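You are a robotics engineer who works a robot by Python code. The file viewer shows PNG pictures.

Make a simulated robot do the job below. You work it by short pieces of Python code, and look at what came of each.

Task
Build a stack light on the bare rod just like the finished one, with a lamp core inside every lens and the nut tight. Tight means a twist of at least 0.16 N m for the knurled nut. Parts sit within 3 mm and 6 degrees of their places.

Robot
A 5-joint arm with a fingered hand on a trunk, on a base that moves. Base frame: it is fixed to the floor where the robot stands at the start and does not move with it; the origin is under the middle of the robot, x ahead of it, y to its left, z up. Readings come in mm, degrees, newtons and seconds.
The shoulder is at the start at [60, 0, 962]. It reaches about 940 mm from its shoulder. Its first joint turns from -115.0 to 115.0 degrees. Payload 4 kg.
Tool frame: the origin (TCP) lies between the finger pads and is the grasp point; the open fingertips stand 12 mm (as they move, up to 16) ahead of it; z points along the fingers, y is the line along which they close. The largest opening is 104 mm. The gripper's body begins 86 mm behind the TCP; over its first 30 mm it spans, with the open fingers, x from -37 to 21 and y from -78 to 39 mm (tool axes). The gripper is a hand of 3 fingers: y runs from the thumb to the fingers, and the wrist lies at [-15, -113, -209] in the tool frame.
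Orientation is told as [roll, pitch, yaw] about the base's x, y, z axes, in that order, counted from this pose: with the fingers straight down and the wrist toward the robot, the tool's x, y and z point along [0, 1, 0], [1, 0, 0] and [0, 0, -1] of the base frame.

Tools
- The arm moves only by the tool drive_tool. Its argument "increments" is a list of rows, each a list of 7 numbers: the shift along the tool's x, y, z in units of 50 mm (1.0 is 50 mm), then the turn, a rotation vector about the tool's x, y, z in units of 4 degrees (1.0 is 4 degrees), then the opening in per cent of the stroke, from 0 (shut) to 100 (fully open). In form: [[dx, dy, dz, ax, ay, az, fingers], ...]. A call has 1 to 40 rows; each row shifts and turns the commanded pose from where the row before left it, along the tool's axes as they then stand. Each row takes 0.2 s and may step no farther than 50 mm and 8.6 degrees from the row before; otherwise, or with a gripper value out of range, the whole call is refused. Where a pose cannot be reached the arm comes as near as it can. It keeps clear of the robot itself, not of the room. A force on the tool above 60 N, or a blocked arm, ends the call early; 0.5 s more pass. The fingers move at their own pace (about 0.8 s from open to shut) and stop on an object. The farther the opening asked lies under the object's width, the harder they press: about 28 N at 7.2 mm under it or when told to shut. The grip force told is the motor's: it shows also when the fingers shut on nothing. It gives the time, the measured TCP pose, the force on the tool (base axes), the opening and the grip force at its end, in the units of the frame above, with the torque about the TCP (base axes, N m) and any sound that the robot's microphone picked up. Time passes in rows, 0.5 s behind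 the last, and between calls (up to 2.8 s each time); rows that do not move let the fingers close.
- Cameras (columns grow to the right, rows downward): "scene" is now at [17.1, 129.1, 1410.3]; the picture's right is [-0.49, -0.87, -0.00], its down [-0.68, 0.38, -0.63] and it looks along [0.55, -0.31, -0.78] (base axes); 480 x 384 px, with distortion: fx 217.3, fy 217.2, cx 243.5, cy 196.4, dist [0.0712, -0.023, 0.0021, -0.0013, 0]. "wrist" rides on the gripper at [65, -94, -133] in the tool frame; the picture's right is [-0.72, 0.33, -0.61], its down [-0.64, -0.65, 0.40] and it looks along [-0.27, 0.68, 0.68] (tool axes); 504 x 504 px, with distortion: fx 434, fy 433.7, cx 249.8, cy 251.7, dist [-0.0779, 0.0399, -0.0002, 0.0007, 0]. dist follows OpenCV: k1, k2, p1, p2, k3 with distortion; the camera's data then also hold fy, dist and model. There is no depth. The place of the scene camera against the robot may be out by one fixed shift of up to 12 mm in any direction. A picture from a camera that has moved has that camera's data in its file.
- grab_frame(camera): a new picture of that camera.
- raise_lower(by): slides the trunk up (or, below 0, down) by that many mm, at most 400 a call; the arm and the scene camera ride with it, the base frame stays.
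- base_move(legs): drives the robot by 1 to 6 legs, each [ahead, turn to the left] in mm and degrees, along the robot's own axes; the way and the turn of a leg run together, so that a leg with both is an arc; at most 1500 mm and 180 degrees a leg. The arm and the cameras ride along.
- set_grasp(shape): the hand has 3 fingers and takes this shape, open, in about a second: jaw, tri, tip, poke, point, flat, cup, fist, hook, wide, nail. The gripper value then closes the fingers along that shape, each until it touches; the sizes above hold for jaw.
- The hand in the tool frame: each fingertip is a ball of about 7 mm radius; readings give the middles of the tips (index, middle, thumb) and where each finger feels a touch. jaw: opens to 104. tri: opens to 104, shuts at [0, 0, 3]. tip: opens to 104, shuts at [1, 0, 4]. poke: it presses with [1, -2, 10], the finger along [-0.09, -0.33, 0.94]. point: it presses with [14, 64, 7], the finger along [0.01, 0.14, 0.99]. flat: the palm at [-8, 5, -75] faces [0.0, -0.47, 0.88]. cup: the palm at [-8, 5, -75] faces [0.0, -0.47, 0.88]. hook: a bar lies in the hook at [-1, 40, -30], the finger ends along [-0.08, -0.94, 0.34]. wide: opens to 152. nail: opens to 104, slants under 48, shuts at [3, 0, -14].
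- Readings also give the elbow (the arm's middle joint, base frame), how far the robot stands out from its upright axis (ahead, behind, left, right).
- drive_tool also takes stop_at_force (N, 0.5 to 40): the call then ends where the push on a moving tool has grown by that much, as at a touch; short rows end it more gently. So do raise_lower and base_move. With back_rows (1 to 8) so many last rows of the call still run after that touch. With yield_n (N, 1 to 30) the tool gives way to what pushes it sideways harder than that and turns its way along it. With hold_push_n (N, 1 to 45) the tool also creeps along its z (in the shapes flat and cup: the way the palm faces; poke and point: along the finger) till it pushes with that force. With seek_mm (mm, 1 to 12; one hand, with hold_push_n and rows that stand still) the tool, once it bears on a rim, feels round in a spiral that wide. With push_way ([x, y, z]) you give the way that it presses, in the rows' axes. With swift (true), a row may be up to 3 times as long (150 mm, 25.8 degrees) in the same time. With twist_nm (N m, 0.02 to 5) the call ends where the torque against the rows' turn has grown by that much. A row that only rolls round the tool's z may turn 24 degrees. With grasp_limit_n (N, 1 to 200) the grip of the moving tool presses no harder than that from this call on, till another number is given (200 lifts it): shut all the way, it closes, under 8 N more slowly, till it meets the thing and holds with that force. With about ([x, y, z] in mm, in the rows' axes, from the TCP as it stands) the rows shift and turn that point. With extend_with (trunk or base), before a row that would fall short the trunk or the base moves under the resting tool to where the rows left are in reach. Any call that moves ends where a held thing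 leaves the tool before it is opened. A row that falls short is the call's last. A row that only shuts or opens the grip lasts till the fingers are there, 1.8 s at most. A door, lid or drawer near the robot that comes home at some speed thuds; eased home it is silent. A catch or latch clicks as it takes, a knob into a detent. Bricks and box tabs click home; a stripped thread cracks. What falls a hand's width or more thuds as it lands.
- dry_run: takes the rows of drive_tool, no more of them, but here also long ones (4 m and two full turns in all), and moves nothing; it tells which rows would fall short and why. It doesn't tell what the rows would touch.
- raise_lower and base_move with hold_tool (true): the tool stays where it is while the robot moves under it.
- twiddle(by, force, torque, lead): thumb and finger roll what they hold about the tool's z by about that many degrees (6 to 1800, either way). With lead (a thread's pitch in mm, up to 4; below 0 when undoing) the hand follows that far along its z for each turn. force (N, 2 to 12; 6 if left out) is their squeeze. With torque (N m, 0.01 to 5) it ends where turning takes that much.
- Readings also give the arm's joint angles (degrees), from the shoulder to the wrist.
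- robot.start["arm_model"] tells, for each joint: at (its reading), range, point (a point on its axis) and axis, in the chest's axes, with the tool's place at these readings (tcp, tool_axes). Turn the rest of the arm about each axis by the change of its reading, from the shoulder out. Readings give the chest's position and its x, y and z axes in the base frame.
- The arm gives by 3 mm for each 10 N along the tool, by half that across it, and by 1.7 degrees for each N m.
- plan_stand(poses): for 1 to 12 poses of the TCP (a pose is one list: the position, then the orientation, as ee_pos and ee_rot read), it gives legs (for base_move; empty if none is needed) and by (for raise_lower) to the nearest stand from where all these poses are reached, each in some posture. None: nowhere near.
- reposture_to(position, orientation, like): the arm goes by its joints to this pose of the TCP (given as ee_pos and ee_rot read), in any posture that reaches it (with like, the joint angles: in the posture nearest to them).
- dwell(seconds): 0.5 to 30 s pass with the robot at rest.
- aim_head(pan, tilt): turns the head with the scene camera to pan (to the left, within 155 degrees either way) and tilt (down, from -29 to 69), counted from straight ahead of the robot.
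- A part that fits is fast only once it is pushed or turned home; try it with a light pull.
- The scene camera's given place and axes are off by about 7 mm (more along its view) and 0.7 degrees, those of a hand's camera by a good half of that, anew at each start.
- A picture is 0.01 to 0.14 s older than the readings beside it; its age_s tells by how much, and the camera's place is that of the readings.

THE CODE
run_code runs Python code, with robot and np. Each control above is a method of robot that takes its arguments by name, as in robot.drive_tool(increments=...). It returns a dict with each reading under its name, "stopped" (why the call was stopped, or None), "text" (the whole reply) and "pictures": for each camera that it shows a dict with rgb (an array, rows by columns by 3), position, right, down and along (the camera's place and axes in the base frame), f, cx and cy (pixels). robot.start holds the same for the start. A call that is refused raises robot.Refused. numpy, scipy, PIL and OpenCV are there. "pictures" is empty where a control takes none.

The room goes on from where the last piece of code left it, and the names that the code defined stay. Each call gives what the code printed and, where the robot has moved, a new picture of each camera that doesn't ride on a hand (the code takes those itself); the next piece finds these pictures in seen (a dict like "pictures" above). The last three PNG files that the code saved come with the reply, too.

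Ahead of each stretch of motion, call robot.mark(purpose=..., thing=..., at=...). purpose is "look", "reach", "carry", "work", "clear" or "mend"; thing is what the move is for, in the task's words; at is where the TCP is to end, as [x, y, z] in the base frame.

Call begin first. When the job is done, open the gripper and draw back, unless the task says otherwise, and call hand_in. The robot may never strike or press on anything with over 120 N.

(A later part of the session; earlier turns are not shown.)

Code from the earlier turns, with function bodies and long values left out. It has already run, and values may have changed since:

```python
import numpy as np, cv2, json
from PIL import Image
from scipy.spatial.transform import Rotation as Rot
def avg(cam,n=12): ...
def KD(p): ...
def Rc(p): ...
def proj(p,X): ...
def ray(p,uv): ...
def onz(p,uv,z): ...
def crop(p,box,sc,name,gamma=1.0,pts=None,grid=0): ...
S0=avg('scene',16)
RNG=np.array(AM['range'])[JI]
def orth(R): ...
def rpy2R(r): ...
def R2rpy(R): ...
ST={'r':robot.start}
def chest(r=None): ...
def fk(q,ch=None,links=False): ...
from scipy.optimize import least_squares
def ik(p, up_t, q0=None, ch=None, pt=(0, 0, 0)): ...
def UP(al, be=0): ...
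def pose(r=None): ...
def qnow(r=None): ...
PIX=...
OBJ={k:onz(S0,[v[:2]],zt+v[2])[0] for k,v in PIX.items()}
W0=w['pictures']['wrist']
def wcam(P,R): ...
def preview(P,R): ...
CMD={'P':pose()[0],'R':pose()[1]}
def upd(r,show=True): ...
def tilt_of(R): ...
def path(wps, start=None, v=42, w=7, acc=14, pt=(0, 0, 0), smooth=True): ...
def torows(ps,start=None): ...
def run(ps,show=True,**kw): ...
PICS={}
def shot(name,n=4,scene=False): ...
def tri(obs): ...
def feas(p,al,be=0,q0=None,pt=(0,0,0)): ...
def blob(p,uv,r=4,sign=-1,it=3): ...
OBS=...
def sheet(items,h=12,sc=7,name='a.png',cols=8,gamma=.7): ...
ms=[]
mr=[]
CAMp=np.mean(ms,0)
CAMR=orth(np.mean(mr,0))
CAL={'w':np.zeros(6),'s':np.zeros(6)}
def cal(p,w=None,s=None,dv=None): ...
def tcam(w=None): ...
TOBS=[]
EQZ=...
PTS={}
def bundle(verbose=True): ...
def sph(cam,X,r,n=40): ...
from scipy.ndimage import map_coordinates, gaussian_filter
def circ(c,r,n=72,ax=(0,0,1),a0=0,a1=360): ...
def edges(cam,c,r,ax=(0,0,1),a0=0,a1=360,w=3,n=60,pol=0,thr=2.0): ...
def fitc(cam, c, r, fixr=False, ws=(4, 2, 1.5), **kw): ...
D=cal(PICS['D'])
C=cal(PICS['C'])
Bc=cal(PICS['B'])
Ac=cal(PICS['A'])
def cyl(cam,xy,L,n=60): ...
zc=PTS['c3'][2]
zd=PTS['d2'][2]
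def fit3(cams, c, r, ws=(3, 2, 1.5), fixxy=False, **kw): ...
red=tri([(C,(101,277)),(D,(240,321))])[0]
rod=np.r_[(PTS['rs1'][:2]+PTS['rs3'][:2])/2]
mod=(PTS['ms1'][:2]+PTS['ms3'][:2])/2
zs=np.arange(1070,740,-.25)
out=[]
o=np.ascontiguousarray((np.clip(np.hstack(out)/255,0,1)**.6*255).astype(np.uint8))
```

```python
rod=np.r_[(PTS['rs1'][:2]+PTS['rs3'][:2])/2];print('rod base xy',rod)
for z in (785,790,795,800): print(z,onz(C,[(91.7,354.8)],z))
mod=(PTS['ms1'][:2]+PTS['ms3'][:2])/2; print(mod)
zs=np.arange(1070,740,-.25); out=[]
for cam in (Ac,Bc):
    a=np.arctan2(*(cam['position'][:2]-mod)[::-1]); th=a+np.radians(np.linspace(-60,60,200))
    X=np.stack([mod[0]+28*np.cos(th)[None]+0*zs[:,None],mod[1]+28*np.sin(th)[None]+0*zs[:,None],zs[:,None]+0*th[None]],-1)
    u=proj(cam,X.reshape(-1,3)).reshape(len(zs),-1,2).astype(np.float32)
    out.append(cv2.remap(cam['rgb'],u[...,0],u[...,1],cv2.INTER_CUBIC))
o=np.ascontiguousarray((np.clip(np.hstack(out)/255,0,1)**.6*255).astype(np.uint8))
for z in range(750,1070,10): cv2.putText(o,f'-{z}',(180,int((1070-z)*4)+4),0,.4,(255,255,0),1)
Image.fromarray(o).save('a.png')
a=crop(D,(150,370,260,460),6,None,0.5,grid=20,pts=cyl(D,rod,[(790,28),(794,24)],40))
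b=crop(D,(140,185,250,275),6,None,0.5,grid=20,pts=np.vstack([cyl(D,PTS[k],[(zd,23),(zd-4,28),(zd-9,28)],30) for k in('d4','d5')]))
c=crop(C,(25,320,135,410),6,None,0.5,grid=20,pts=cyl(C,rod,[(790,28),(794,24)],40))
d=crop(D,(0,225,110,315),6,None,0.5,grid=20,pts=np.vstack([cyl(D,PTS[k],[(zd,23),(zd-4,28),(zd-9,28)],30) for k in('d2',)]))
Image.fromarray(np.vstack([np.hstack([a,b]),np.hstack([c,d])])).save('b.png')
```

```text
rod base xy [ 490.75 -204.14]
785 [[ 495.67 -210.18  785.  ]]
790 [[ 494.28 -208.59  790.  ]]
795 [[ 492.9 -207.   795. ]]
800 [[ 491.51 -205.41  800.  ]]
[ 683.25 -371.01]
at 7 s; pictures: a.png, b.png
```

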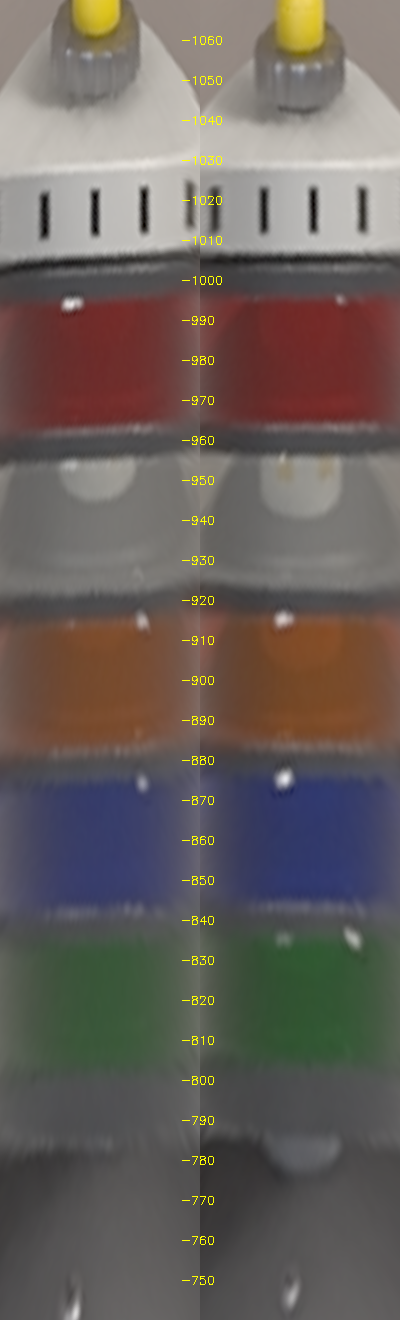

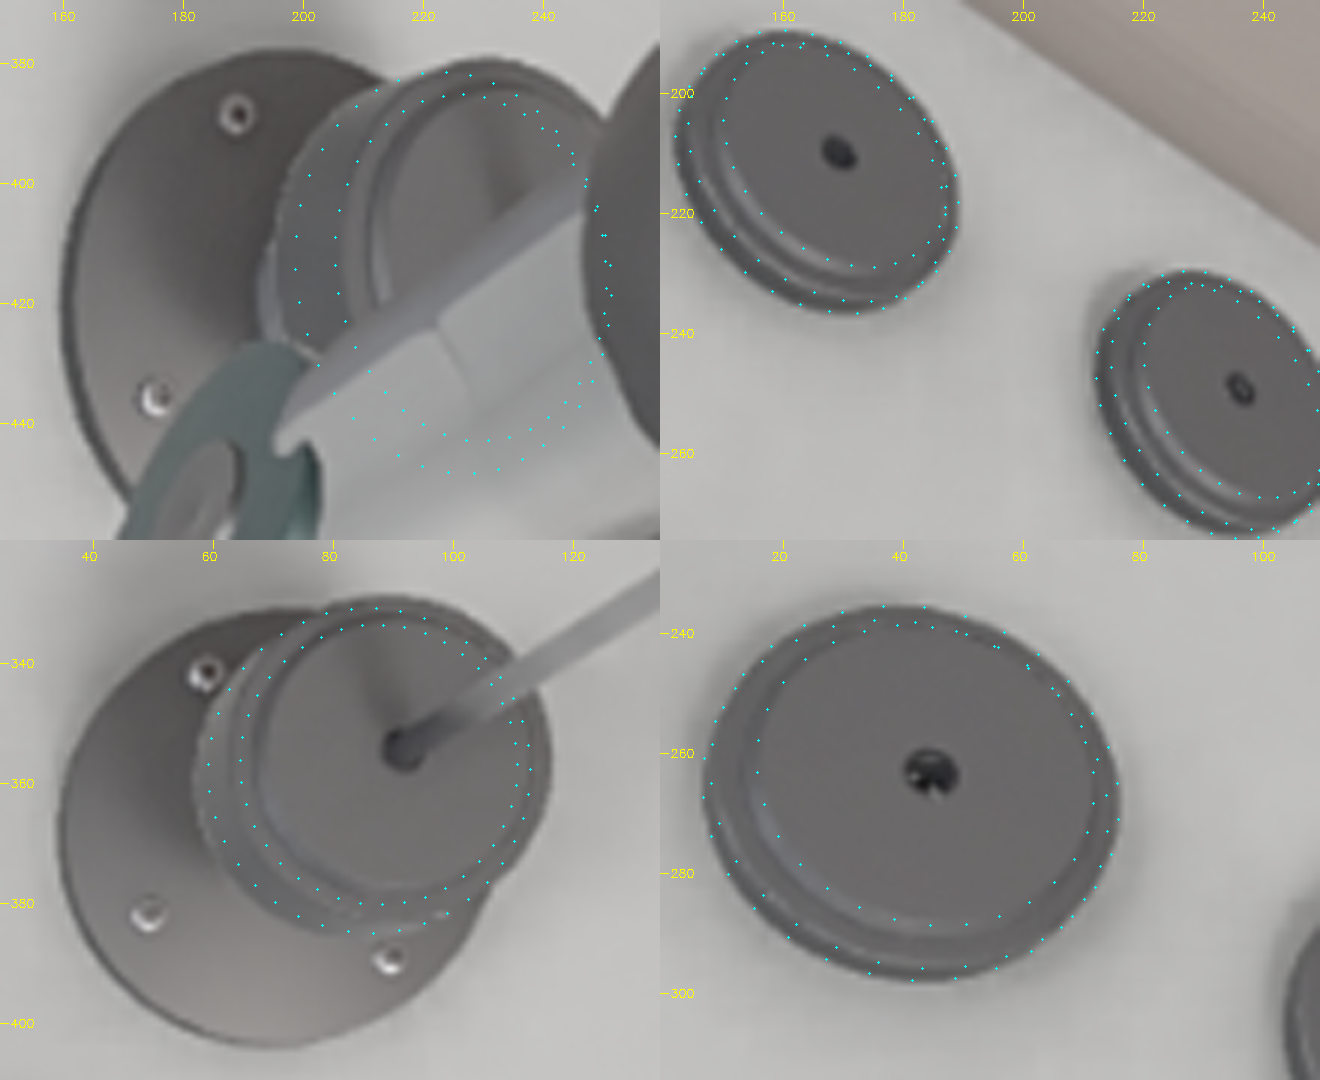

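```python
ZT=741.
Sc=cal(S0)
HH={'c':25,'d':7}
for k,v in PIX.items():
    h=17 if v[2]==17 else {'cap':26,'nut':8,'yel':8,'rod':4,'model':4}.get(k) or HH[k[0]]
    OBJ[k]=onz(Sc,[v[:2]],ZT+h)[0]
for k in ('c3','c4','c5','d2','d3','d4','d5','nut'): print(k,OBJ[k][:2]-PTS[k][:2]); OBJ[k][:2]=PTS[k][:2]
OBJ['rod'][:2]=rod;OBJ['model'][:2]=mod
RAD={k:(12.4 if k[0]=='c' and k[1].isdigit() else {'nut':14,'yel':7,'rod':42,'model':42,'cap':29}.get(k,28)) for k in OBJ}
for k,v in OBJ.items(): print(k,v)
img=np.full((1000,700,3),255,np.uint8)
def m(p): return (int((p[0]-300)*1.4),int((200-p[1])*1.4))
for k,v in OBJ.items():
    cv2.circle(img,m(v),int(RAD[k]*1.4),(0,0,0),1);cv2.putText(img,k,m(v),0,.45,(0,0,255),1)
    if k in('rod','model','purple'): continue
    for al,col in ((28,(255,0,0)),(0,(0,160,0))):
        if al==0 and k not in('nut','yel','cap'): continue
        try: P,R,q=feas([v[0],v[1],757],al)
        except Exception as e: print(k,e); continue
        o=RAD[k]+8+7
        for t in ([6,o,3],[-11,o,4],[0,-o,2]): cv2.circle(img,m(P+R@t),10,col,1)
        cv2.line(img,m(P),m(P+R@[0,0,-80]),col,1)
Image.fromarray(img).save('a.png')
crop(PICS['SB'],(250,20,330,130),9,'b.png',0.6,grid=10)
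```

```text
c3 [ 1.08 -0.06]
c4 [1.11 0.45]
c5 [1.18 0.39]
d2 [0.2  0.36]
d3 [-0.05  0.53]
d4 [0.14 0.31]
d5 [0.3  0.39]
nut [ 2.03 -1.31]
green [701.15 107.63 758.  ]
purple [710.9   -2.67 758.  ]
red [ 592.21 -210.24  758.  ]
orange [ 420.45 -340.34  758.  ]
blue [ 393.15 -173.73  758.  ]
clear [453.76 -27.98 758.  ]
d1 [560.86  83.9  748.  ]
d2 [564.23 -18.39 748.  ]
d3 [ 567.02 -106.72  748.  ]
d4 [ 687.55 -105.59  748.  ]
d5 [ 689.   -198.78  748.  ]
c1 [385.92 139.35 766.  ]
c2 [388.75  26.53 766.  ]
c3 [472.58 -99.13 766.  ]
c4 [642.31  18.88 766.  ]
c5 [ 620.04 -285.02  766.  ]
cap [467.41 115.   767.  ]
nut [ 543.02 -297.8   749.  ]
yel [ 369.27 -102.53  749.  ]
rod [ 490.75 -204.14  745.  ]
model [ 683.25 -371.01  745.  ]
blue IK miss [np.float64(393.1530376911699), np.float64(-173.7281497409361), 757] 28 0 42.39259943889275 [ 32.23  17.31 147.   -25.35  40.2 ]
clear IK miss [np.float64(453.76318345053943), np.float64(-27.97893453336937), 757] 28 0 25.851858375512826 [  8.71  18.12 147.   -27.85  40.75]
c1 IK miss [np.float64(385.9156013056601), np.float64(139.3546645320731), 757] 28 0 59.91649311175455 [-18.41  16.29 147.   -22.45  39.55]
c2 IK miss [np.float64(388.7454196473508), np.float64(26.525043223959543), 757] 28 0 80.69957994320906 [  0.16  14.9  147.   -18.66  38.66]
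c3 IK miss [np.float64(472.584599138744), np.float64(-99.1317256175843), 757] 28 0 0.3103337959854999 [ 18.11  19.16 147.   -31.29  41.47]
cap IK miss [np.float64(467.41485379818), np.float64(114.99959270135642), 757] 28 0 0.8734897499983946 [-11.16  19.13 147.   -31.22  41.46]
yel IK miss [np.float64(369.2686891773138), np.float64(-102.53253478129645), 757] 28 0 84.23717624672825 [ 23.13  14.64 147.   -17.98  38.49]
yel IK miss [np.float64(369.2686891773138), np.float64(-102.53253478129645), 757] 0 0 46.19339857009951 [ 20.5    9.9  147.    -8.62  -1.03]
at 7 s; pictures: a.png, b.png
```

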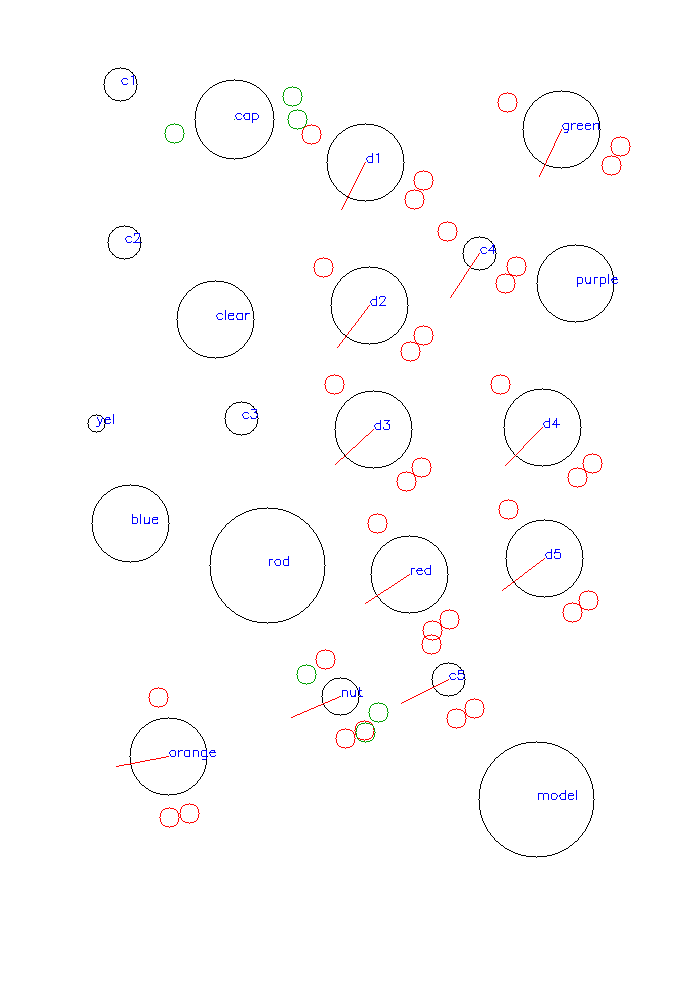

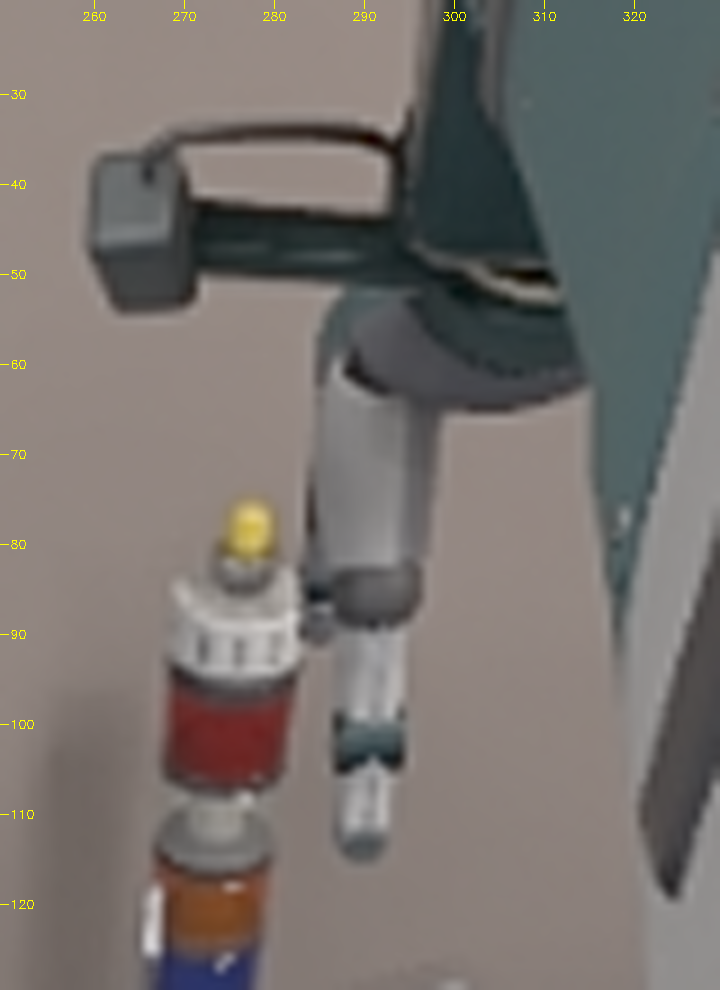

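```python
def topview(pics,z=0,x0=-900,x1=1000,y0=-1400,y1=1100,res=2.5):
    xs=np.arange(x1,x0,-res);ys=np.arange(y1,y0,-res); X=np.stack(np.broadcast_arrays(xs[:,None],ys[None],z),-1).reshape(-1,3).astype(float)
    out=np.zeros((len(xs),len(ys),3),np.float32)
    for p in pics:
        c=(X-p['position'])@Rc(p).T; u=proj(p,X); bad=(c[:,2]<=0)|(np.hypot(c[:,0],c[:,1])>1.5*c[:,2]); u[bad]=-10
        u=u.reshape(len(xs),len(ys),2).astype(np.float32); im=cv2.remap(p['rgb'].astype(np.float32),u[...,0],u[...,1],cv2.INTER_LINEAR)
        mk=out.sum(2)==0; out[mk]=im[mk]
    o=np.ascontiguousarray((np.clip(out/255,0,1)**.6*255).astype(np.uint8))
    for x in range(-800,x1,200): cv2.line(o,(0,int((x1-x)/res)),(len(ys),int((x1-x)/res)),(255,255,0),1);cv2.putText(o,str(x),(2,int((x1-x)/res)),0,.4,(255,255,0),1)
    for y in range(-1200,y1,200): cv2.line(o,(int((y1-y)/res),0),(int((y1-y)/res),len(xs)),(255,255,0),1);cv2.putText(o,str(y),(int((y1-y)/res),12),0,.4,(255,255,0),1)
    return o
Image.fromarray(topview([Sc])).save('a.png')
# clearance model of hand and arm: spheres
def handspheres(o):
    S=[]
    def cap(a,b,r,n=6):
        for t in np.linspace(0,1,n): S.append([*(np.array(a,float)*(1-t)+np.array(b,float)*t),r])
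    h=o/2+7
    for x,x2 in((6,13),(-11,-17)):
        cap([x,h,3.5],[(x+x2)/2,0.5*h+34,-38],9); cap([(x+x2)/2,.5*h+34,-38],[x2,28,-86],11)
    cap([0,-h,2.5],[0,-.4*h-30,-50],10); cap([0,-.4*h-30,-55],[0,-45,-115],22)
    for y in (15,-15,-50):
        for z in(-100,-120): S.append([-8,y,z,30])
    cap([-15,-60,-139],[-15,-113,-209],42,4)
    cap([65,-94,-133],[70,-103,-145],22,2); cap([60,-100,-145],[0,-90,-165],14,4)
    return np.array(S)
def spheres(q,o,ch=None):
    P,R,L=fk(q,ch,True); S=handspheres(o); W=np.c_[P+S[:,:3]@R.T,S[:,3]]
    t=np.linspace(0,1,12)[:,None]
    return np.vstack([W,np.c_[L[3]*(1-t)+L[2]*t,44+22*t],np.c_[L[2]*(1-t)+L[1]*t,66+0*t]])
def cyl_d(W,xy,r,z1):
    dr=np.linalg.norm(W[:,:2]-xy[:2],axis=1)-r; dz=W[:,2]-z1
    return np.where((dr<0)&(dz<0),np.maximum(dr,dz),np.hypot(np.maximum(dr,0),np.maximum(dz,0)))-W[:,3]
def clear(q,o,top,ch=None):
    W=spheres(q,o,ch); a=np.minimum(cyl_d(W,OBJ['rod'],28,top),cyl_d(W,OBJ['rod'],3,1052)); b=cyl_d(W,OBJ['model'],29,1060)
    return a.min().round(),b.min().round()
def stand(S,h=0,dz=0):
    Rz=Rot.from_euler('z',h,degrees=True).as_matrix(); return np.array([S[0],S[1],961.8+dz])-Rz@[60,0,0],Rz
def test(S,items):
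    ch=stand(S)
    for k,al,top in items:
        v=OBJ[k]; q0=np.array([-np.degrees(np.arctan2(v[1]-S[1],v[0]-S[0])),30,100,0,al*1.4])
        q,e=ik(np.array([v[0],v[1],758]),UP(al),q0,ch); print(S,k,al,'q',q.round(),'e',round(e,1),'clear',clear(q,2*RAD[k]+18,top,ch))
for S in ((-35,215),(-30,270)):
    test(S,[('red',al,966) for al in(-45,-30,-15,0)]+[('d5',25,846),('d4',25,886),('d3',25,926),('c1',25,926),('c3',28,806),('blue',28,846),('orange',28,886),('green',28,806)])
for S in ((-50,-400),(-50,-460)):
    test(S,[('c5',0,1000),('c5',28,1000),('nut',0,1030),('d2',0,1000),('d1',0,1000),('cap',0,1000),('yel',0,1030)])
```

```text
(-35, 215) red -45 q [ 32.  54.  79.  -9. -59.] e 0.0 clear (np.float64(3.0), np.float64(127.0))
(-35, 215) red -30 q [ 33.  56.  70.   8. -44.] e 0.0 clear (np.float64(-5.0), np.float64(119.0))
(-35, 215) red -15 q [ 34.  59.  60.  21. -24.] e 0.0 clear (np.float64(-17.0), np.float64(108.0))
(-35, 215) red 0 q [35. 60. 58. 25.  0.] e 0.0 clear (np.float64(-30.0), np.float64(89.0))
(-35, 215) d5 25 q [32. 74. 35. 28. 38.] e 0.0 clear (np.float64(29.0), np.float64(70.0))
(-35, 215) d4 25 q [26. 62. 59. 16. 38.] e 0.0 clear (np.float64(75.0), np.float64(163.0))
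(-35, 215) d3 25 q [31. 45. 93. -1. 38.] e 0.0 clear (np.float64(7.0), np.float64(191.0))
(-35, 215) c1 25 q [ 15.  19. 145. -28.  38.] e 0.0 clear (np.float64(263.0), np.float64(497.0))
(-35, 215) c3 28 q [ 35.  35. 114. -14.  41.] e 0.0 clear (np.float64(17.0), np.float64(261.0))
(-35, 215) blue 28 q [ 46.  33. 118. -16.  41.] e 0.0 clear (np.float64(45.0), np.float64(277.0))
(-35, 215) orange 28 q [53. 49. 85.  1. 41.] e 0.0 clear (np.float64(46.0), np.float64(215.0))
(-35, 215) green 28 q [11. 53. 77.  5. 41.] e 0.0 clear (np.float64(254.0), np.float64(363.0))
(-30, 270) red -45 q [ 36.  58.  70.  -4. -59.] e 0.0 clear (np.float64(6.0), np.float64(125.0))
(-30, 270) red -30 q [ 37.  61.  59.  14. -44.] e 0.0 clear (np.float64(-0.0), np.float64(117.0))
(-30, 270) red -15 q [ 38.  66.  47.  28. -24.] e 0.0 clear (np.float64(-12.0), np.float64(105.0))
(-30, 270) red 0 q [39. 67. 43. 32.  0.] e 0.0 clear (np.float64(-26.0), np.float64(88.0))
(-30, 270) d5 25 q [35. 86. 12. 38. 38.] e 9.5 clear (np.float64(38.0), np.float64(74.0))
(-30, 270) d4 25 q [30. 66. 50. 20. 38.] e 0.0 clear (np.float64(81.0), np.float64(163.0))
(-30, 270) d3 25 q [35. 48. 87.  2. 38.] e 0.0 clear (np.float64(8.0), np.float64(193.0))
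(-30, 270) c1 25 q [ 22.  19. 144. -27.  38.] e 0.0 clear (np.float64(265.0), np.float64(499.0))
(-30, 270) c3 28 q [ 39.  38. 108. -11.  41.] e 0.0 clear (np.float64(19.0), np.float64(263.0))
(-30, 270) blue 28 q [ 50.  37. 110. -12.  41.] e 0.0 clear (np.float64(48.0), np.float64(279.0))
(-30, 270) orange 28 q [56. 55. 73.  7. 41.] e 0.0 clear (np.float64(42.0), np.float64(217.0))
(-30, 270) green 28 q [15. 54. 76.  5. 41.] e 0.0 clear (np.float64(258.0), np.float64(366.0))
(-50, -400) c5 0 q [-8. 46. 84. 13.  0.] e 0.0 clear (np.float64(-18.0), np.float64(34.0))
(-50, -400) c5 28 q [-7. 44. 95. -4. 41.] e 0.0 clear (np.float64(4.0), np.float64(10.0))
(-50, -400) nut 0 q [ -8.  36. 104.   3.   0.] e 0.0 clear (np.float64(16.0), np.float64(72.0))
(-50, -400) d2 0 q [-31.  53.  71.  19.   0.] e 0.0 clear (np.float64(32.0), np.float64(278.0))
(-50, -400) d1 0 q [-37.  65.  47.  30.   0.] e 0.0 clear (np.float64(92.0), np.float64(343.0))
(-50, -400) cap 0 q [-44.  55.  68.  20.   0.] e 0.0 clear (np.float64(154.0), np.float64(407.0))
(-50, -400) yel 0 q [-34.  26. 122.  -5.   0.] e 0.0 clear (np.float64(89.0), np.float64(343.0))
(-50, -460) c5 0 q [-13.  48.  80.  14.   0.] e 0.0 clear (np.float64(-11.0), np.float64(35.0))
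(-50, -460) c5 28 q [-12.  46.  92.  -3.  41.] e 0.0 clear (np.float64(10.0), np.float64(10.0))
(-50, -460) nut 0 q [-14.  38. 101.   5.   0.] e 0.0 clear (np.float64(26.0), np.float64(74.0))
(-50, -460) d2 0 q [-35.  60.  58.  25.   0.] e 0.0 clear (np.float64(20.0), np.float64(270.0))
(-50, -460) d1 0 q [-41.  83.  12.  47.   0.] e 5.1 clear (np.float64(78.0), np.float64(331.0))
(-50, -460) cap 0 q [-47.  64.  50.  29.   0.] e 0.0 clear (np.float64(141.0), np.float64(394.0))
(-50, -460) yel 0 q [-39.  30. 115.  -2.   0.] e 0.0 clear (np.float64(90.0), np.float64(343.0))
at 7 s; pictures: a.png
```

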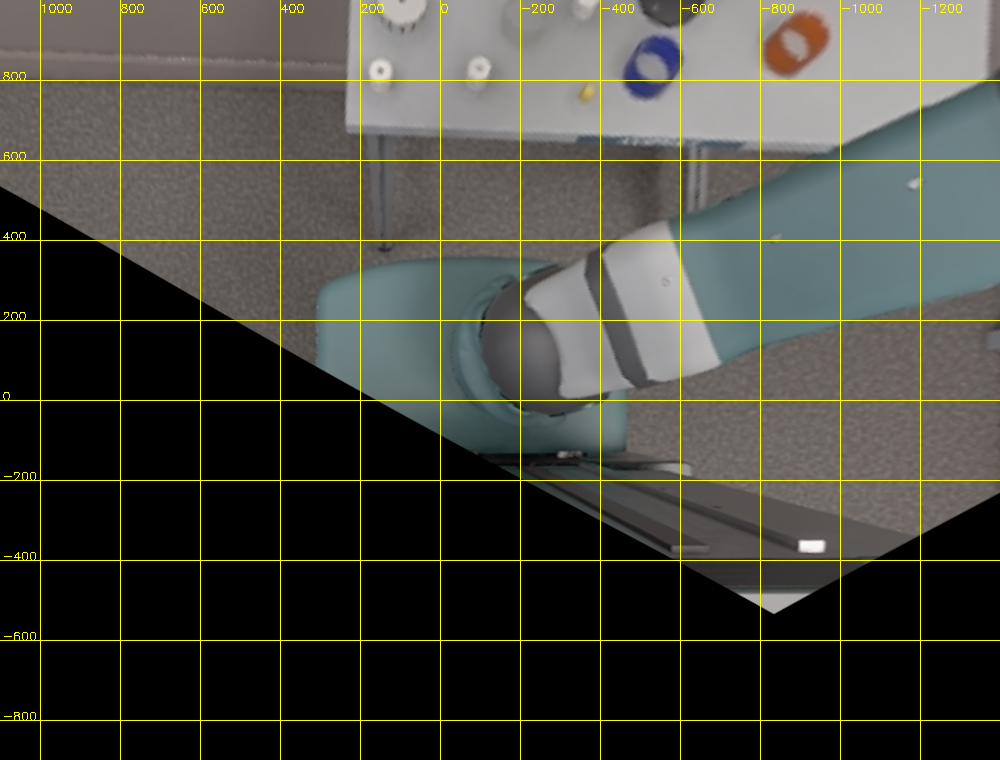

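```python
def one(S,k,al,be,top,z=760,o=None,dz=0,off=(0,0)):
    ch=stand(S,0,dz); v=OBJ[k]; q0=np.array([-np.degrees(np.arctan2(v[1]-S[1],v[0]-S[0])),30,100,0,al*1.4])
    q,e=ik(np.array([v[0]+off[0],v[1]+off[1],z]),UP(al,be),q0,ch); W=spheres(q,o or 2*RAD[k]+14,ch)
    a=np.minimum(cyl_d(W,OBJ['rod'],28,top),cyl_d(W,OBJ['rod'],3,1052)); i=a.argmin(); P,R=fk(q,ch)
    return round(e,1),a.min().round(),(R.T@(W[i,:3]-P)).round(),q.round(),(W[:,2]-W[:,3]).min().round()
for S in ((-35,215),(-20,280),(10,320),(60,330)):
    print(S,'c1 r',np.hypot(*(OBJ['c1'][:2]-S)).round(),'d5 r',np.hypot(*(OBJ['d5'][:2]-S)).round())
    for al in (-55,-45,-30):
        for be in (0,):
            print('  ',al,be,one(S,'red',al,be,966))
print('current stand, thin rod')
for al in (-55,-45,-30): print(al,one((60,0),'red',al,0,806))
a=crop(PICS['SC'],(225,30,315,140),6,None,0.6,grid=10,pts=np.vstack([sph(cal(PICS['SC']),s[:3],s[3],24) for s in spheres(PICS['C']['q'],104)[:-20]]))
b=crop(PICS['SC'],(225,30,315,140),6,None,0.6,grid=10)
c=crop(PICS['SD'],(200,75,290,185),6,None,0.6,grid=10,pts=np.vstack([sph(cal(PICS['SD']),s[:3],s[3],24) for s in spheres(PICS['D']['q'],104)[:-20]]))
d=crop(PICS['SD'],(200,75,290,185),6,None,0.6,grid=10)
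Image.fromarray(np.vstack([np.hstack([a,b]),np.hstack([c,d])])).save('a.png')
```

```text
(-35, 215) c1 r 428.0 d5 r 834.0
   -55 0 (np.float64(0.0), np.float64(1.0), array([  0., -47., -55.]), array([ 32.,  54.,  84., -21., -67.]), np.float64(744.0))
   -45 0 (np.float64(0.0), np.float64(4.0), array([  0., -47., -55.]), array([ 32.,  54.,  79.,  -9., -59.]), np.float64(744.0))
   -30 0 (np.float64(0.0), np.float64(-5.0), array([ -15.,  -60., -139.]), array([ 33.,  56.,  70.,   9., -44.]), np.float64(745.0))
(-20, 280) c1 r 430.0 d5 r 856.0
   -55 0 (np.float64(0.0), np.float64(6.0), array([ -0., -47., -55.]), array([ 37.,  58.,  77., -17., -67.]), np.float64(744.0))
   -45 0 (np.float64(0.0), np.float64(8.0), array([ -0., -47., -55.]), array([ 37.,  58.,  71.,  -4., -59.]), np.float64(744.0))
   -30 0 (np.float64(0.0), np.float64(1.0), array([ -15.,  -60., -139.]), array([ 38.,  61.,  60.,  13., -44.]), np.float64(745.0))
(10, 320) c1 r 417.0 d5 r 855.0
   -55 0 (np.float64(0.0), np.float64(9.0), array([  0., -47., -55.]), array([ 40.,  58.,  76., -16., -67.]), np.float64(744.0))
   -45 0 (np.float64(0.0), np.float64(11.0), array([ -0., -47., -55.]), array([ 41.,  58.,  70.,  -4., -59.]), np.float64(744.0))
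   -30 0 (np.float64(0.0), np.float64(6.0), array([ -15.,  -60., -139.]), array([ 41.,  61.,  58.,  14., -44.]), np.float64(745.0))
(60, 330) c1 r 378.0 d5 r 822.0
   -55 0 (np.float64(0.0), np.float64(13.0), array([  0., -47., -55.]), array([ 43.,  54.,  84., -21., -67.]), np.float64(744.0))
   -45 0 (np.float64(0.0), np.float64(14.0), array([  0., -47., -55.]), array([ 44.,  54.,  79.,  -8., -59.]), np.float64(744.0))
   -30 0 (np.float64(0.0), np.float64(11.0), array([ -15.,  -60., -139.]), array([ 44.,  56.,  69.,   9., -44.]), np.float64(745.0))
current stand, thin rod
-55 (np.float64(0.0), np.float64(-10.0), array([  0., -46., -67.]), array([ 19.,  35., 126., -44., -67.]), np.float64(744.0))
-45 (np.float64(0.0), np.float64(-6.0), array([  0., -46., -67.]), array([ 19.,  33., 123., -31., -59.]), np.float64(744.0))
-30 (np.float64(0.0), np.float64(-2.0), array([ -15.,  -78., -162.]), array([ 20.,  32., 117., -15., -44.]), np.float64(745.0))
at 7 s; pictures: a.png
```

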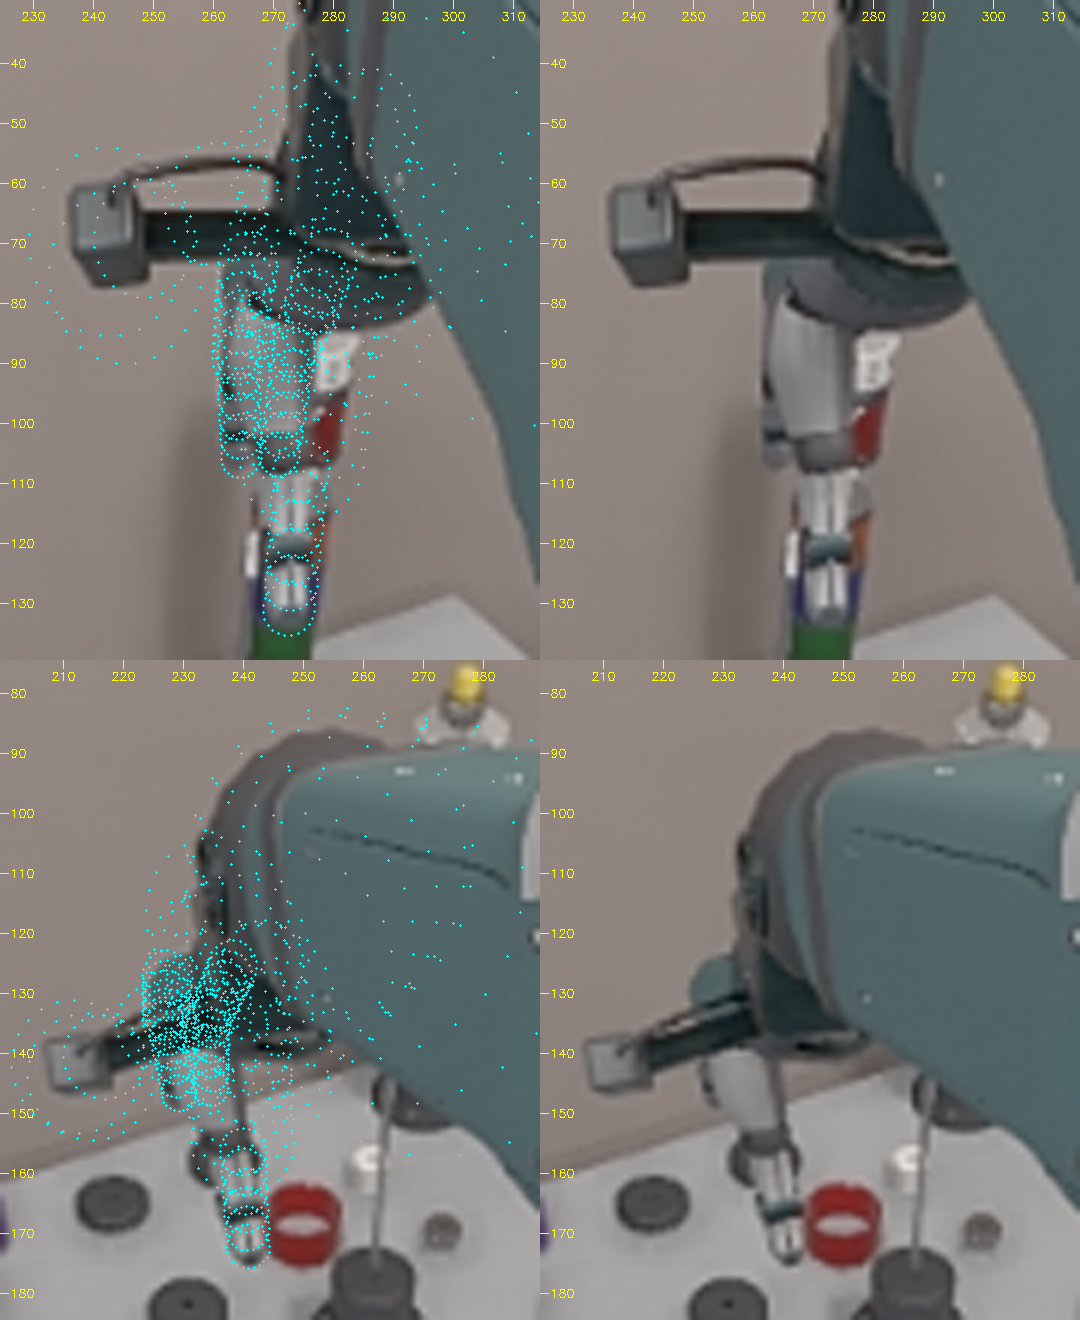

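```python
robot.mark(purpose='look',thing='floor behind and left of the base',at=[float(x) for x in pose()[0]])
upd(robot.aim_head(pan=115,tilt=60))
SH=avg('scene',3); print({k:v for k,v in SH.items() if k!='rgb'})
Image.fromarray(topview([SH,Sc])).save('a.png')
```

```text
t 9.9 stop None pos [454.9, -78.3, 981.6] rot [0.2, 0.2, -13.7] F [0.2, -0.5, 0.2] T [-0.02, -0.02, 0.02] open 103.8 grip 0.0
    fingertips: [[5.7, 58.1, 3.0], [-10.6, 58.2, 4.1], [-0.7, -58.9, 2.2]]
{'position': array([ -92.3,  242.5, 1397.5]), 'right': array([0.91, 0.42, 0.  ]), 'down': array([ 0.36, -0.79, -0.5 ]), 'along': array([-0.21,  0.45, -0.87]), 'f': 217.3, 'cx': 243.5, 'cy': 196.4, 'fy': 217.2, 'dist': array([ 0.07, -0.02,  0.  , -0.  ,  0.  ]), 'model': 'radial', 'age_s': 0.125, 'std': np.float32(0.5376519)}
at 10 s; pictures: scene, a.png
```

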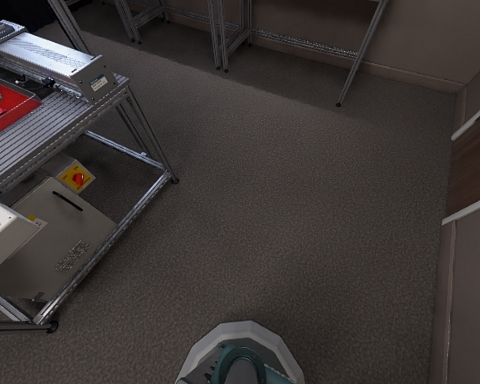

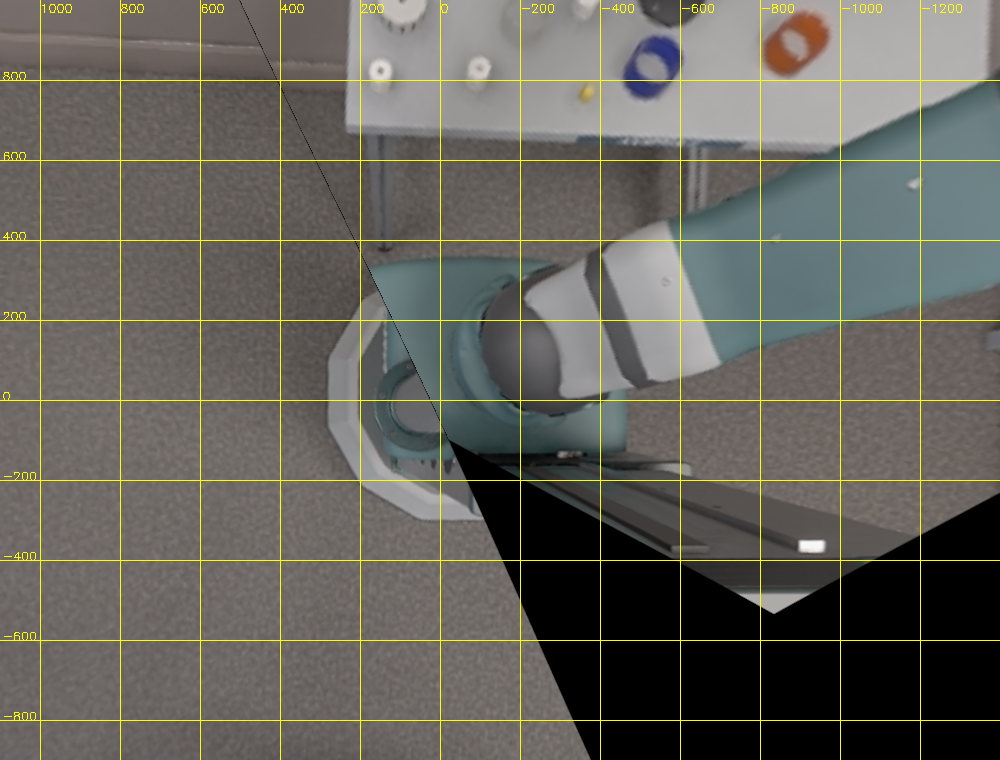

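```python
robot.mark(purpose='reach',thing='stand from which the parts and the rod are in reach',at=[371,225,981])
r=upd(robot.base_move(legs=[[0,111.4],[243,0],[0,-101.5]]))
print(r['robot x, y, heading'],r['chest position'],r['chest axes'])
r=upd(robot.aim_head(pan=-45,tilt=40))
print(r['robot x, y, heading'],qnow(),fk(qnow())[0])
p=shot('E',6,True)
crop(p,(0,0,504,504),2,'a.png',0.7,grid=50)
```

```text
t 20.5 stop None pos [375.7, 197.7, 981.8] rot [0.3, 0.1, -7.0] F [0.1, -1.0, -0.6] T [0.0, 0.01, -0.03] open 103.8 grip 0.1
    fingertips: [[5.7, 58.1, 3.0], [-10.6, 58.2, 4.1], [-0.7, -58.9, 2.2]]
[-84.2, 220.5, 6.5] [-83.8, 221.4, 962.3] [[0.9931, 0.117, -0.0001], [-0.117, 0.9931, -0.0001], [0.0001, 0.0001, 1.0]]
t 23.4 stop None pos [375.6, 197.7, 981.9] rot [0.3, 0.1, -7.0] F [-0.7, -1.2, 0.0] T [-0.03, 0.03, -0.01] open 103.8 grip 0.1
    fingertips: [[5.7, 58.1, 3.0], [-10.6, 58.2, 4.1], [-0.7, -58.9, 2.2]]
[-84.2, 220.5, 6.5] [ 13.4 -14.8 128.7  29.2   0.3] [376.75 197.   981.07]
at 23 s; pictures: scene, a.png
```

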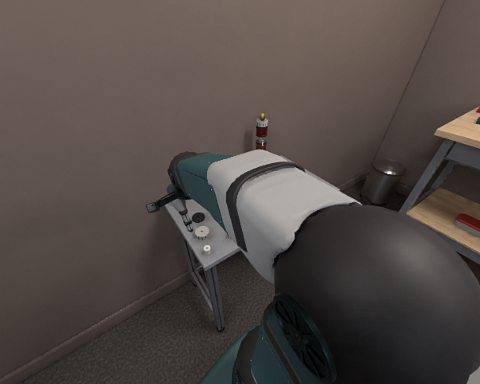

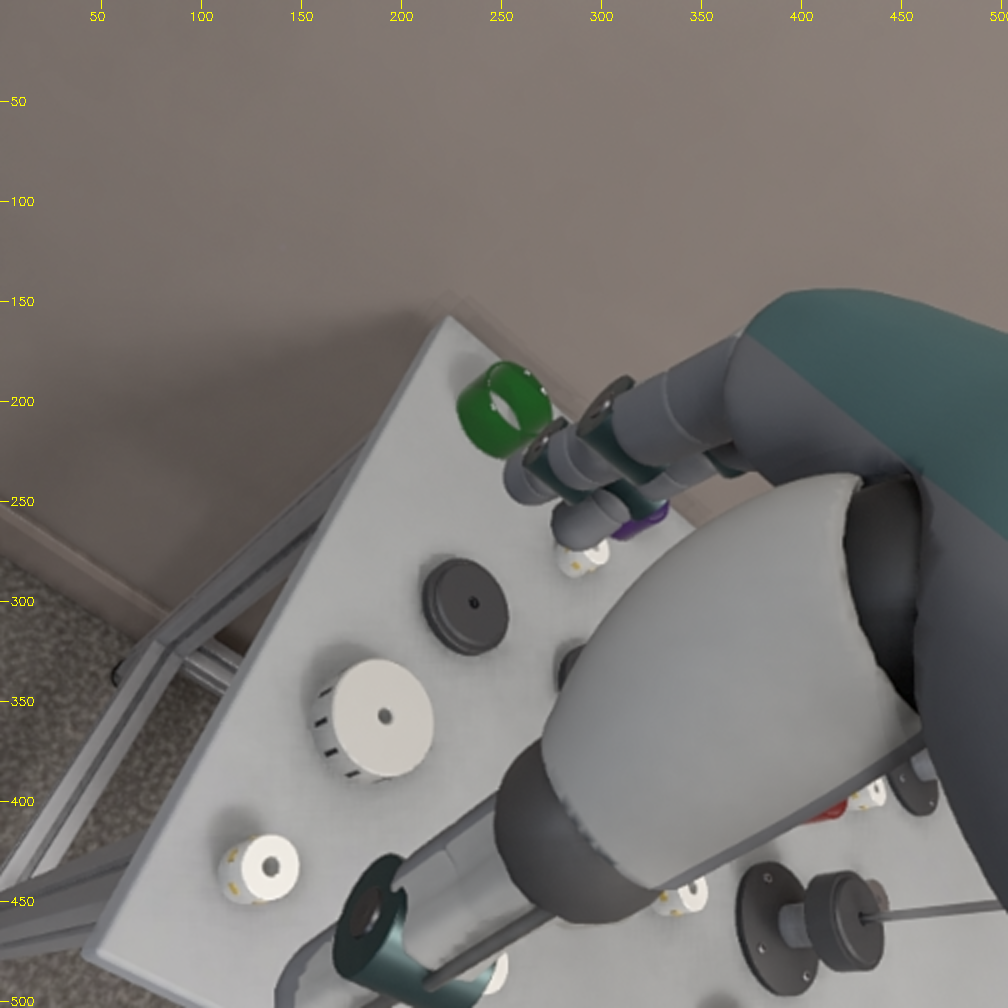

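```python
E=cal(PICS['E'])
CMD['P'],CMD['R']=pose()
for k in ('c3','c4','c5','rs1','rs2','rs3','ms2','ms3'): print(k,proj(E,PTS[k])[0])
print('c1',proj(E,OBJ['c1']),blob(E,(135,433),6.5),'cap',proj(E,OBJ['cap']),blob(E,(192,357.5),5.5),'d1',proj(E,[*OBJ['d1'][:2],754.6]),blob(E,(236.5,301),4.5))
crop(E,(310,360,504,504),6,'a.png',0.6,grid=10,pts=proj(E,[PTS[k] for k in PTS]))
```

```text
c3 [345.24 442.83]
c4 [296.84 272.6 ]
c5 [437.05 393.2 ]
rs1 [382.32 437.81]
rs2 [379.56 472.92]
rs3 [401.33 486.61]
ms2 [449.71 388.3 ]
ms3 [464.32 400.24]
c1 [[134.19 431.78]] (np.float64(135.0), np.float64(432.94)) cap [[191.57 357.59]] (np.float64(192.13), np.float64(357.79)) d1 [[235.12 300.05]] (np.float64(236.56), np.float64(300.99))
at 23 s; pictures: a.png
```

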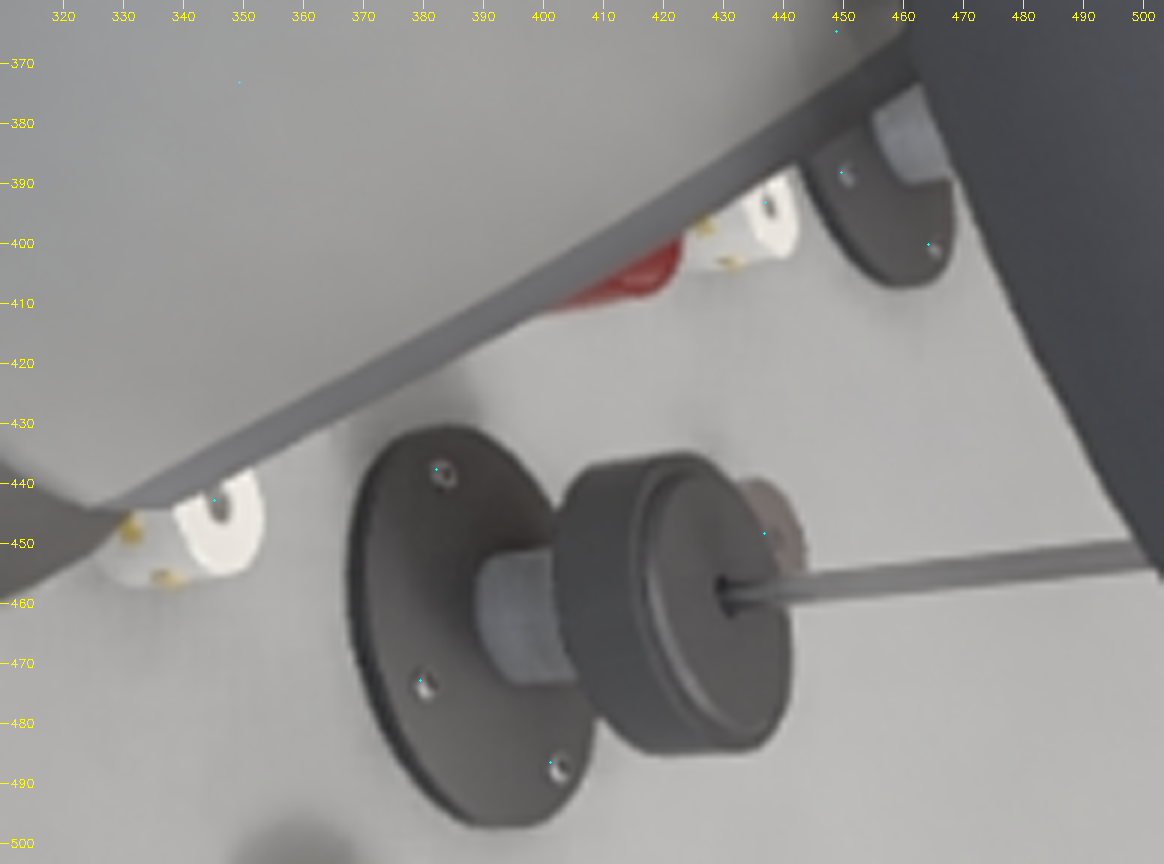

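```python
OBS['c3']['E']=(346.2,443.8);OBS['c5']['E']=(437.7,393.7);OBS['rs1']['E']=(383.5,438.5);OBS['rs2']['E']=(380.5,473.7);OBS['rs3']['E']=(402.8,487.4)
OBS['ms2']['E']=(450.6,388.7);OBS['ms3']['E']=(465.3,400.8)
OBS['c1']={'E':(135.0,432.94),'S0':blob(S0,(187.5,243.6),1.8)};OBS['cap']={'E':(192.13,357.79),'S0':blob(S0,(186.2,221.3),1.8)};OBS['d1']={'E':(236.56,301.0),'S0':blob(S0,(186.4,201),1.6)}
OBS['seat']={'C':(91.7,354.8),'E':(430.6,458.6)}
EQZ+= [('c1','c3'),('d1','d2')]
LIN=[({'tip':1,'seat':-1},.2),({'seat':1,'rs1':-.5,'rs3':-.5},.3),({'my':1,'ms1':-.5,'ms3':-.5},.7)]
VS=np.array([.3,.3,.3,.06,.06,.06])
def bundle(verbose=True,show=None):
    names=list(OBS); views=sorted({c for k in OBS for c in OBS[k] if c[0]!='S'})
    X0=[PTS[k] if k in PTS else tri([(cal(PICS[c]),uv) for c,uv in OBS[k].items()])[0] for k in names]
    x0=np.r_[CAL['w'],CAL['s'],np.zeros(6*len(views)),np.ravel(X0)]
    byv={}
    for i,k in enumerate(names):
        for c,uv in OBS[k].items(): byv.setdefault(c,[]).append((i,uv))
    def f(x,rep=False):
        w,s=x[:6],x[6:12];dv=x[12:12+6*len(views)].reshape(-1,6);X=x[12+6*len(views):].reshape(-1,3)
        r=[w[:3]/3,w[3:]/.4,s[:3]/8,s[3:]/.7,(dv/VS).ravel()]
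        for c,l in byv.items():
            cam=cal(PICS[c],w,s,dv[views.index(c)] if c in views else None)
            e=proj(cam,X[[i for i,_ in l]])-np.array([u for _,u in l]); r.append(e.ravel()/.3)
            if rep: print(c,'rms',np.sqrt((e**2).mean()).round(2),'worst',names[l[np.abs(e).max(1).argmax()][0]],np.abs(e).max().round(2),dv[views.index(c)] if c in views else '')
        for a,b in EQZ: r.append([(X[names.index(a),2]-X[names.index(b),2])/.2])
        for d,sg in LIN: r.append(sum(v*X[names.index(k),:2] for k,v in d.items())/sg)
        for k,z,sg in ZFIX: r.append([(X[names.index(k),2]-z)/sg])
        for Xt,uv,sg in TOBS:
            e=proj(tcam(w),Xt)[0]-uv; r.append(e/sg)
            if rep: print('tool pt',Xt,e)
        return np.concatenate(r)
    s=least_squares(f,x0,loss='soft_l1',f_scale=2); x=s.x
    CAL['w'],CAL['s']=x[:6],x[6:12]; X=x[12+6*len(views):].reshape(-1,3)
    for c,d in zip(views,x[12:12+6*len(views)].reshape(-1,6)): DV[c]=d
    sd=np.sqrt(np.diag(np.linalg.inv(s.jac.T@s.jac)))
    for k,v in zip(names,X): PTS[k]=v
    if verbose:
        f(x,True); print('w',x[:6],sd[:6]);print('s',x[6:12],sd[6:12])
        for k,v,e in zip(names,X,sd[12+6*len(views):].reshape(-1,3)):
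            if show is None or k in show: print(k,v,e)
ZFIX=[];DV={}
bundle()
def ik(p,up_t,q0=None,ch=None,pt=(0,0,0)):
    up_t=np.array(up_t,float);up_t/=np.linalg.norm(up_t); pt=np.array(pt,float)
    if q0 is None:
        cp,cR=ch or chest(); l=cR.T@(p-cp); q0=np.array([-np.degrees(np.arctan2(l[1],l[0]-60)),25,95,20,0])
    def f(q):
        P,R=fk(q,ch); return np.r_[P+R@pt-p,(R@up_t-[0,0,1])*300]
    s=least_squares(f,np.clip(q0,RNG[:,0]+.01,RNG[:,1]-.01),bounds=(RNG[:,0],RNG[:,1]))
    return s.x,np.linalg.norm(s.fun)
def handspheres(o):
    S=[]
    def cap(a,b,r,n=6):
        for t in np.linspace(0,1,n): S.append([*(np.array(a,float)*(1-t)+np.array(b,float)*t),r])
    h=o/2+7
    for x,x2 in((6,13),(-11,-17)):
        cap([x,h,3.5],[(x+x2)/2,0.5*h+34,-38],8.5); cap([(x+x2)/2,.5*h+34,-38],[x2,28,-86],11)
    cap([0,-h,2.5],[0,-.4*h-30,-50],9); cap([0,-.4*h-30,-55],[3,-45,-115],17)
    for y in (15,-15,-50):
        for z in(-100,-120): S.append([-8,y,z,29])
    cap([-15,-60,-139],[-15,-113,-209],38,4)
    cap([65,-94,-133],[70,-103,-145],18,2); cap([60,-100,-145],[0,-90,-165],12,4)
    return np.array(S)
TOP={'z':806}
def check(ps,top=None):
    out=[];q=None
    for P,R,o in ps:
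        q,e=ik(P,R.T@[0,0,1.],q); W=spheres(q,o*1.04)
        a=np.minimum(cyl_d(W,OBJ['rod'],28,top or TOP['z']),cyl_d(W,OBJ['rod'],3,1052)).min()
        out.append((a,cyl_d(W,OBJ['model'],29,1060).min(),775-(W[:,0]+W[:,3]).max()))
    out=np.array(out); print('clear rod',out[:,0].round().astype(int).tolist(),'model',out[:,1].min().round(),'wall',out[:,2].min().round())
for al in (15,20,25,28,32):
    P,R,q=feas([*rod,822],al); print(al,q); check([(P,R,24)],780)
```

```text
S0 rms 0.15 worst ms3 0.35 
A rms 0.17 worst ms1 0.33 [-0.08 -0.14  0.01  0.03  0.   -0.04]
B rms 0.14 worst ms2 0.32 [-0.1   0.51  0.02  0.01  0.03  0.03]
C rms 0.15 worst my 0.4 [ 0.21 -0.27 -0.04 -0.02 -0.03  0.02]
E rms 0.1 worst seat 0.32 [ 0.    0.06 -0.03 -0.02  0.01 -0.01]
D rms 0.06 worst rs1 0.13 [-0.02 -0.07  0.05 -0.   -0.02  0.02]
tool pt [ 5.7 58.1  3. ] [0.87 0.3 ]
tool pt [-10.6  58.2   4.1] [-1.14 -0.36]
w [-1.12  1.12  1.52 -0.37 -0.13  0.51] [0.68 1.79 1.53 0.1  0.09 0.1 ]
s [-0.33  0.62  0.66  0.4   0.92  0.33] [2.42 2.27 2.58 0.18 0.16 0.15]
corner [ 736.79 -592.36  738.79] [3.12 4.24 4.74]
ms1 [ 707.26 -348.77  751.79] [1.68 2.17 2.26]
ms2 [ 662.68 -347.5   751.77] [1.57 2.08 2.27]
ms3 [ 661.35 -390.99  751.77] [1.54 2.16 2.28]
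c5 [ 621.01 -284.19  767.44] [1.53 1.91 2.2 ]
nut [ 543.71 -296.74  757.49] [1.83 2.32 4.23]
d5 [ 689.22 -197.6   756.1 ] [1.85 1.94 2.37]
d4 [ 687.58 -104.64  756.11] [2.   1.81 2.38]
d3 [ 567.06 -106.    756.11] [1.73 1.59 2.38]
d2 [564.1  -17.94 756.11] [1.86 1.45 2.38]
c3 [473.02 -98.98 767.47] [1.51 1.41 2.19]
c4 [642.88  19.47 767.46] [2.09 1.57 2.2 ]
rs1 [ 514.3  -182.64  751.78] [1.47 1.6  2.25]
rs2 [ 470.01 -180.97  751.76] [1.4  1.53 2.24]
rs3 [ 468.57 -224.57  751.79] [1.35 1.58 2.24]
tip [ 491.55 -203.83 1052.28] [1.35 1.6  1.85]
my [ 684.27 -368.98 1058.74] [1.6  2.2  1.84]
c1 [385.54 139.52 767.47] [1.74 1.08 2.2 ]
cap [468.98 114.49 765.43] [2.25 1.62 3.28]
d1 [560.66  83.63 756.12] [2.13 1.5  2.39]
seat [ 491.52 -203.75  805.25] [1.37 1.59 2.17]
15 [49.16 38.02 89.53 12.93 24.01]
clear rod [5] model 175.0 wall 253.0
20 [49.42 37.3  92.1   9.23 31.18]
clear rod [7] model 179.0 wall 260.0
25 [49.62 36.65 94.87  4.85 37.78]
clear rod [8] model 183.0 wall 263.0
28 [49.72 36.33 96.56  1.95 41.47]
clear rod [8] model 186.0 wall 264.0
32 [49.82 36.01 98.8  -2.18 46.09]
clear rod [8] model 190.0 wall 265.0
at 23 s; pictures: none, as the robot has not moved
```

```python
rod=PTS['tip'][:2].copy(); OBJ['rod'][:2]=rod; OBJ['model'][:2]=PTS['my'][:2]
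for k in PTS:
    if k in OBJ: OBJ[k][:2]=PTS[k][:2]
AL=26
CMD['o']=100
ps=path([(440,20,920,16,0,60),(470,-88,845,AL,0,44),(473,-99,812,AL,0,44)])
check(ps); print(robot.dry_run(increments=torows(ps))['text'])
robot.mark(purpose='reach',thing='lamp core',at=[473,-99,760])
run(ps)
p=shot('F',6,True); F=cal(p)
crop(p,(0,0,504,504),2,'a.png',0.7,grid=50,pts=np.vstack([cyl(F,PTS['c3'],[(767.5,12.4)],30)]+[sph(F,pose()[0]+pose()[1]@t,7,20) for t in ST['r']['fingertips']]))
```

```text
clear rod [353, 320, 275, 231, 190, 151, 115, 81, 55, 41, 31] model 258.0 wall 275.0
every row is in reach
fingertips at the last pose, as now bent (base frame): [[502.0, -151.0, 812.0], [489.0, -158.0, 803.0], [451.0, -46.0, 810.0]]
t 26.4 stop None pos [473.8, -100.4, 812.2] rot [26.0, -0.1, -66.8] F [-0.2, 0.3, 0.1] T [0.02, -0.03, -0.01] open 45.4 grip 0.0
    fingertips: [[6.4, 30.4, 4.1], [-11.1, 29.9, 3.7], [0.0, -30.4, 2.6]]
    joints allow a turn about the tool's z of: [0.0, 0.0]
   rows 13 err [ 0.8 -1.4  0.2] [-0.09 -0.04  0.04] chest [-83.9, 221.3, 962.3] q [ 43.3  28.  112.7  -5.   39. ]
at 26 s; pictures: scene, a.png
```

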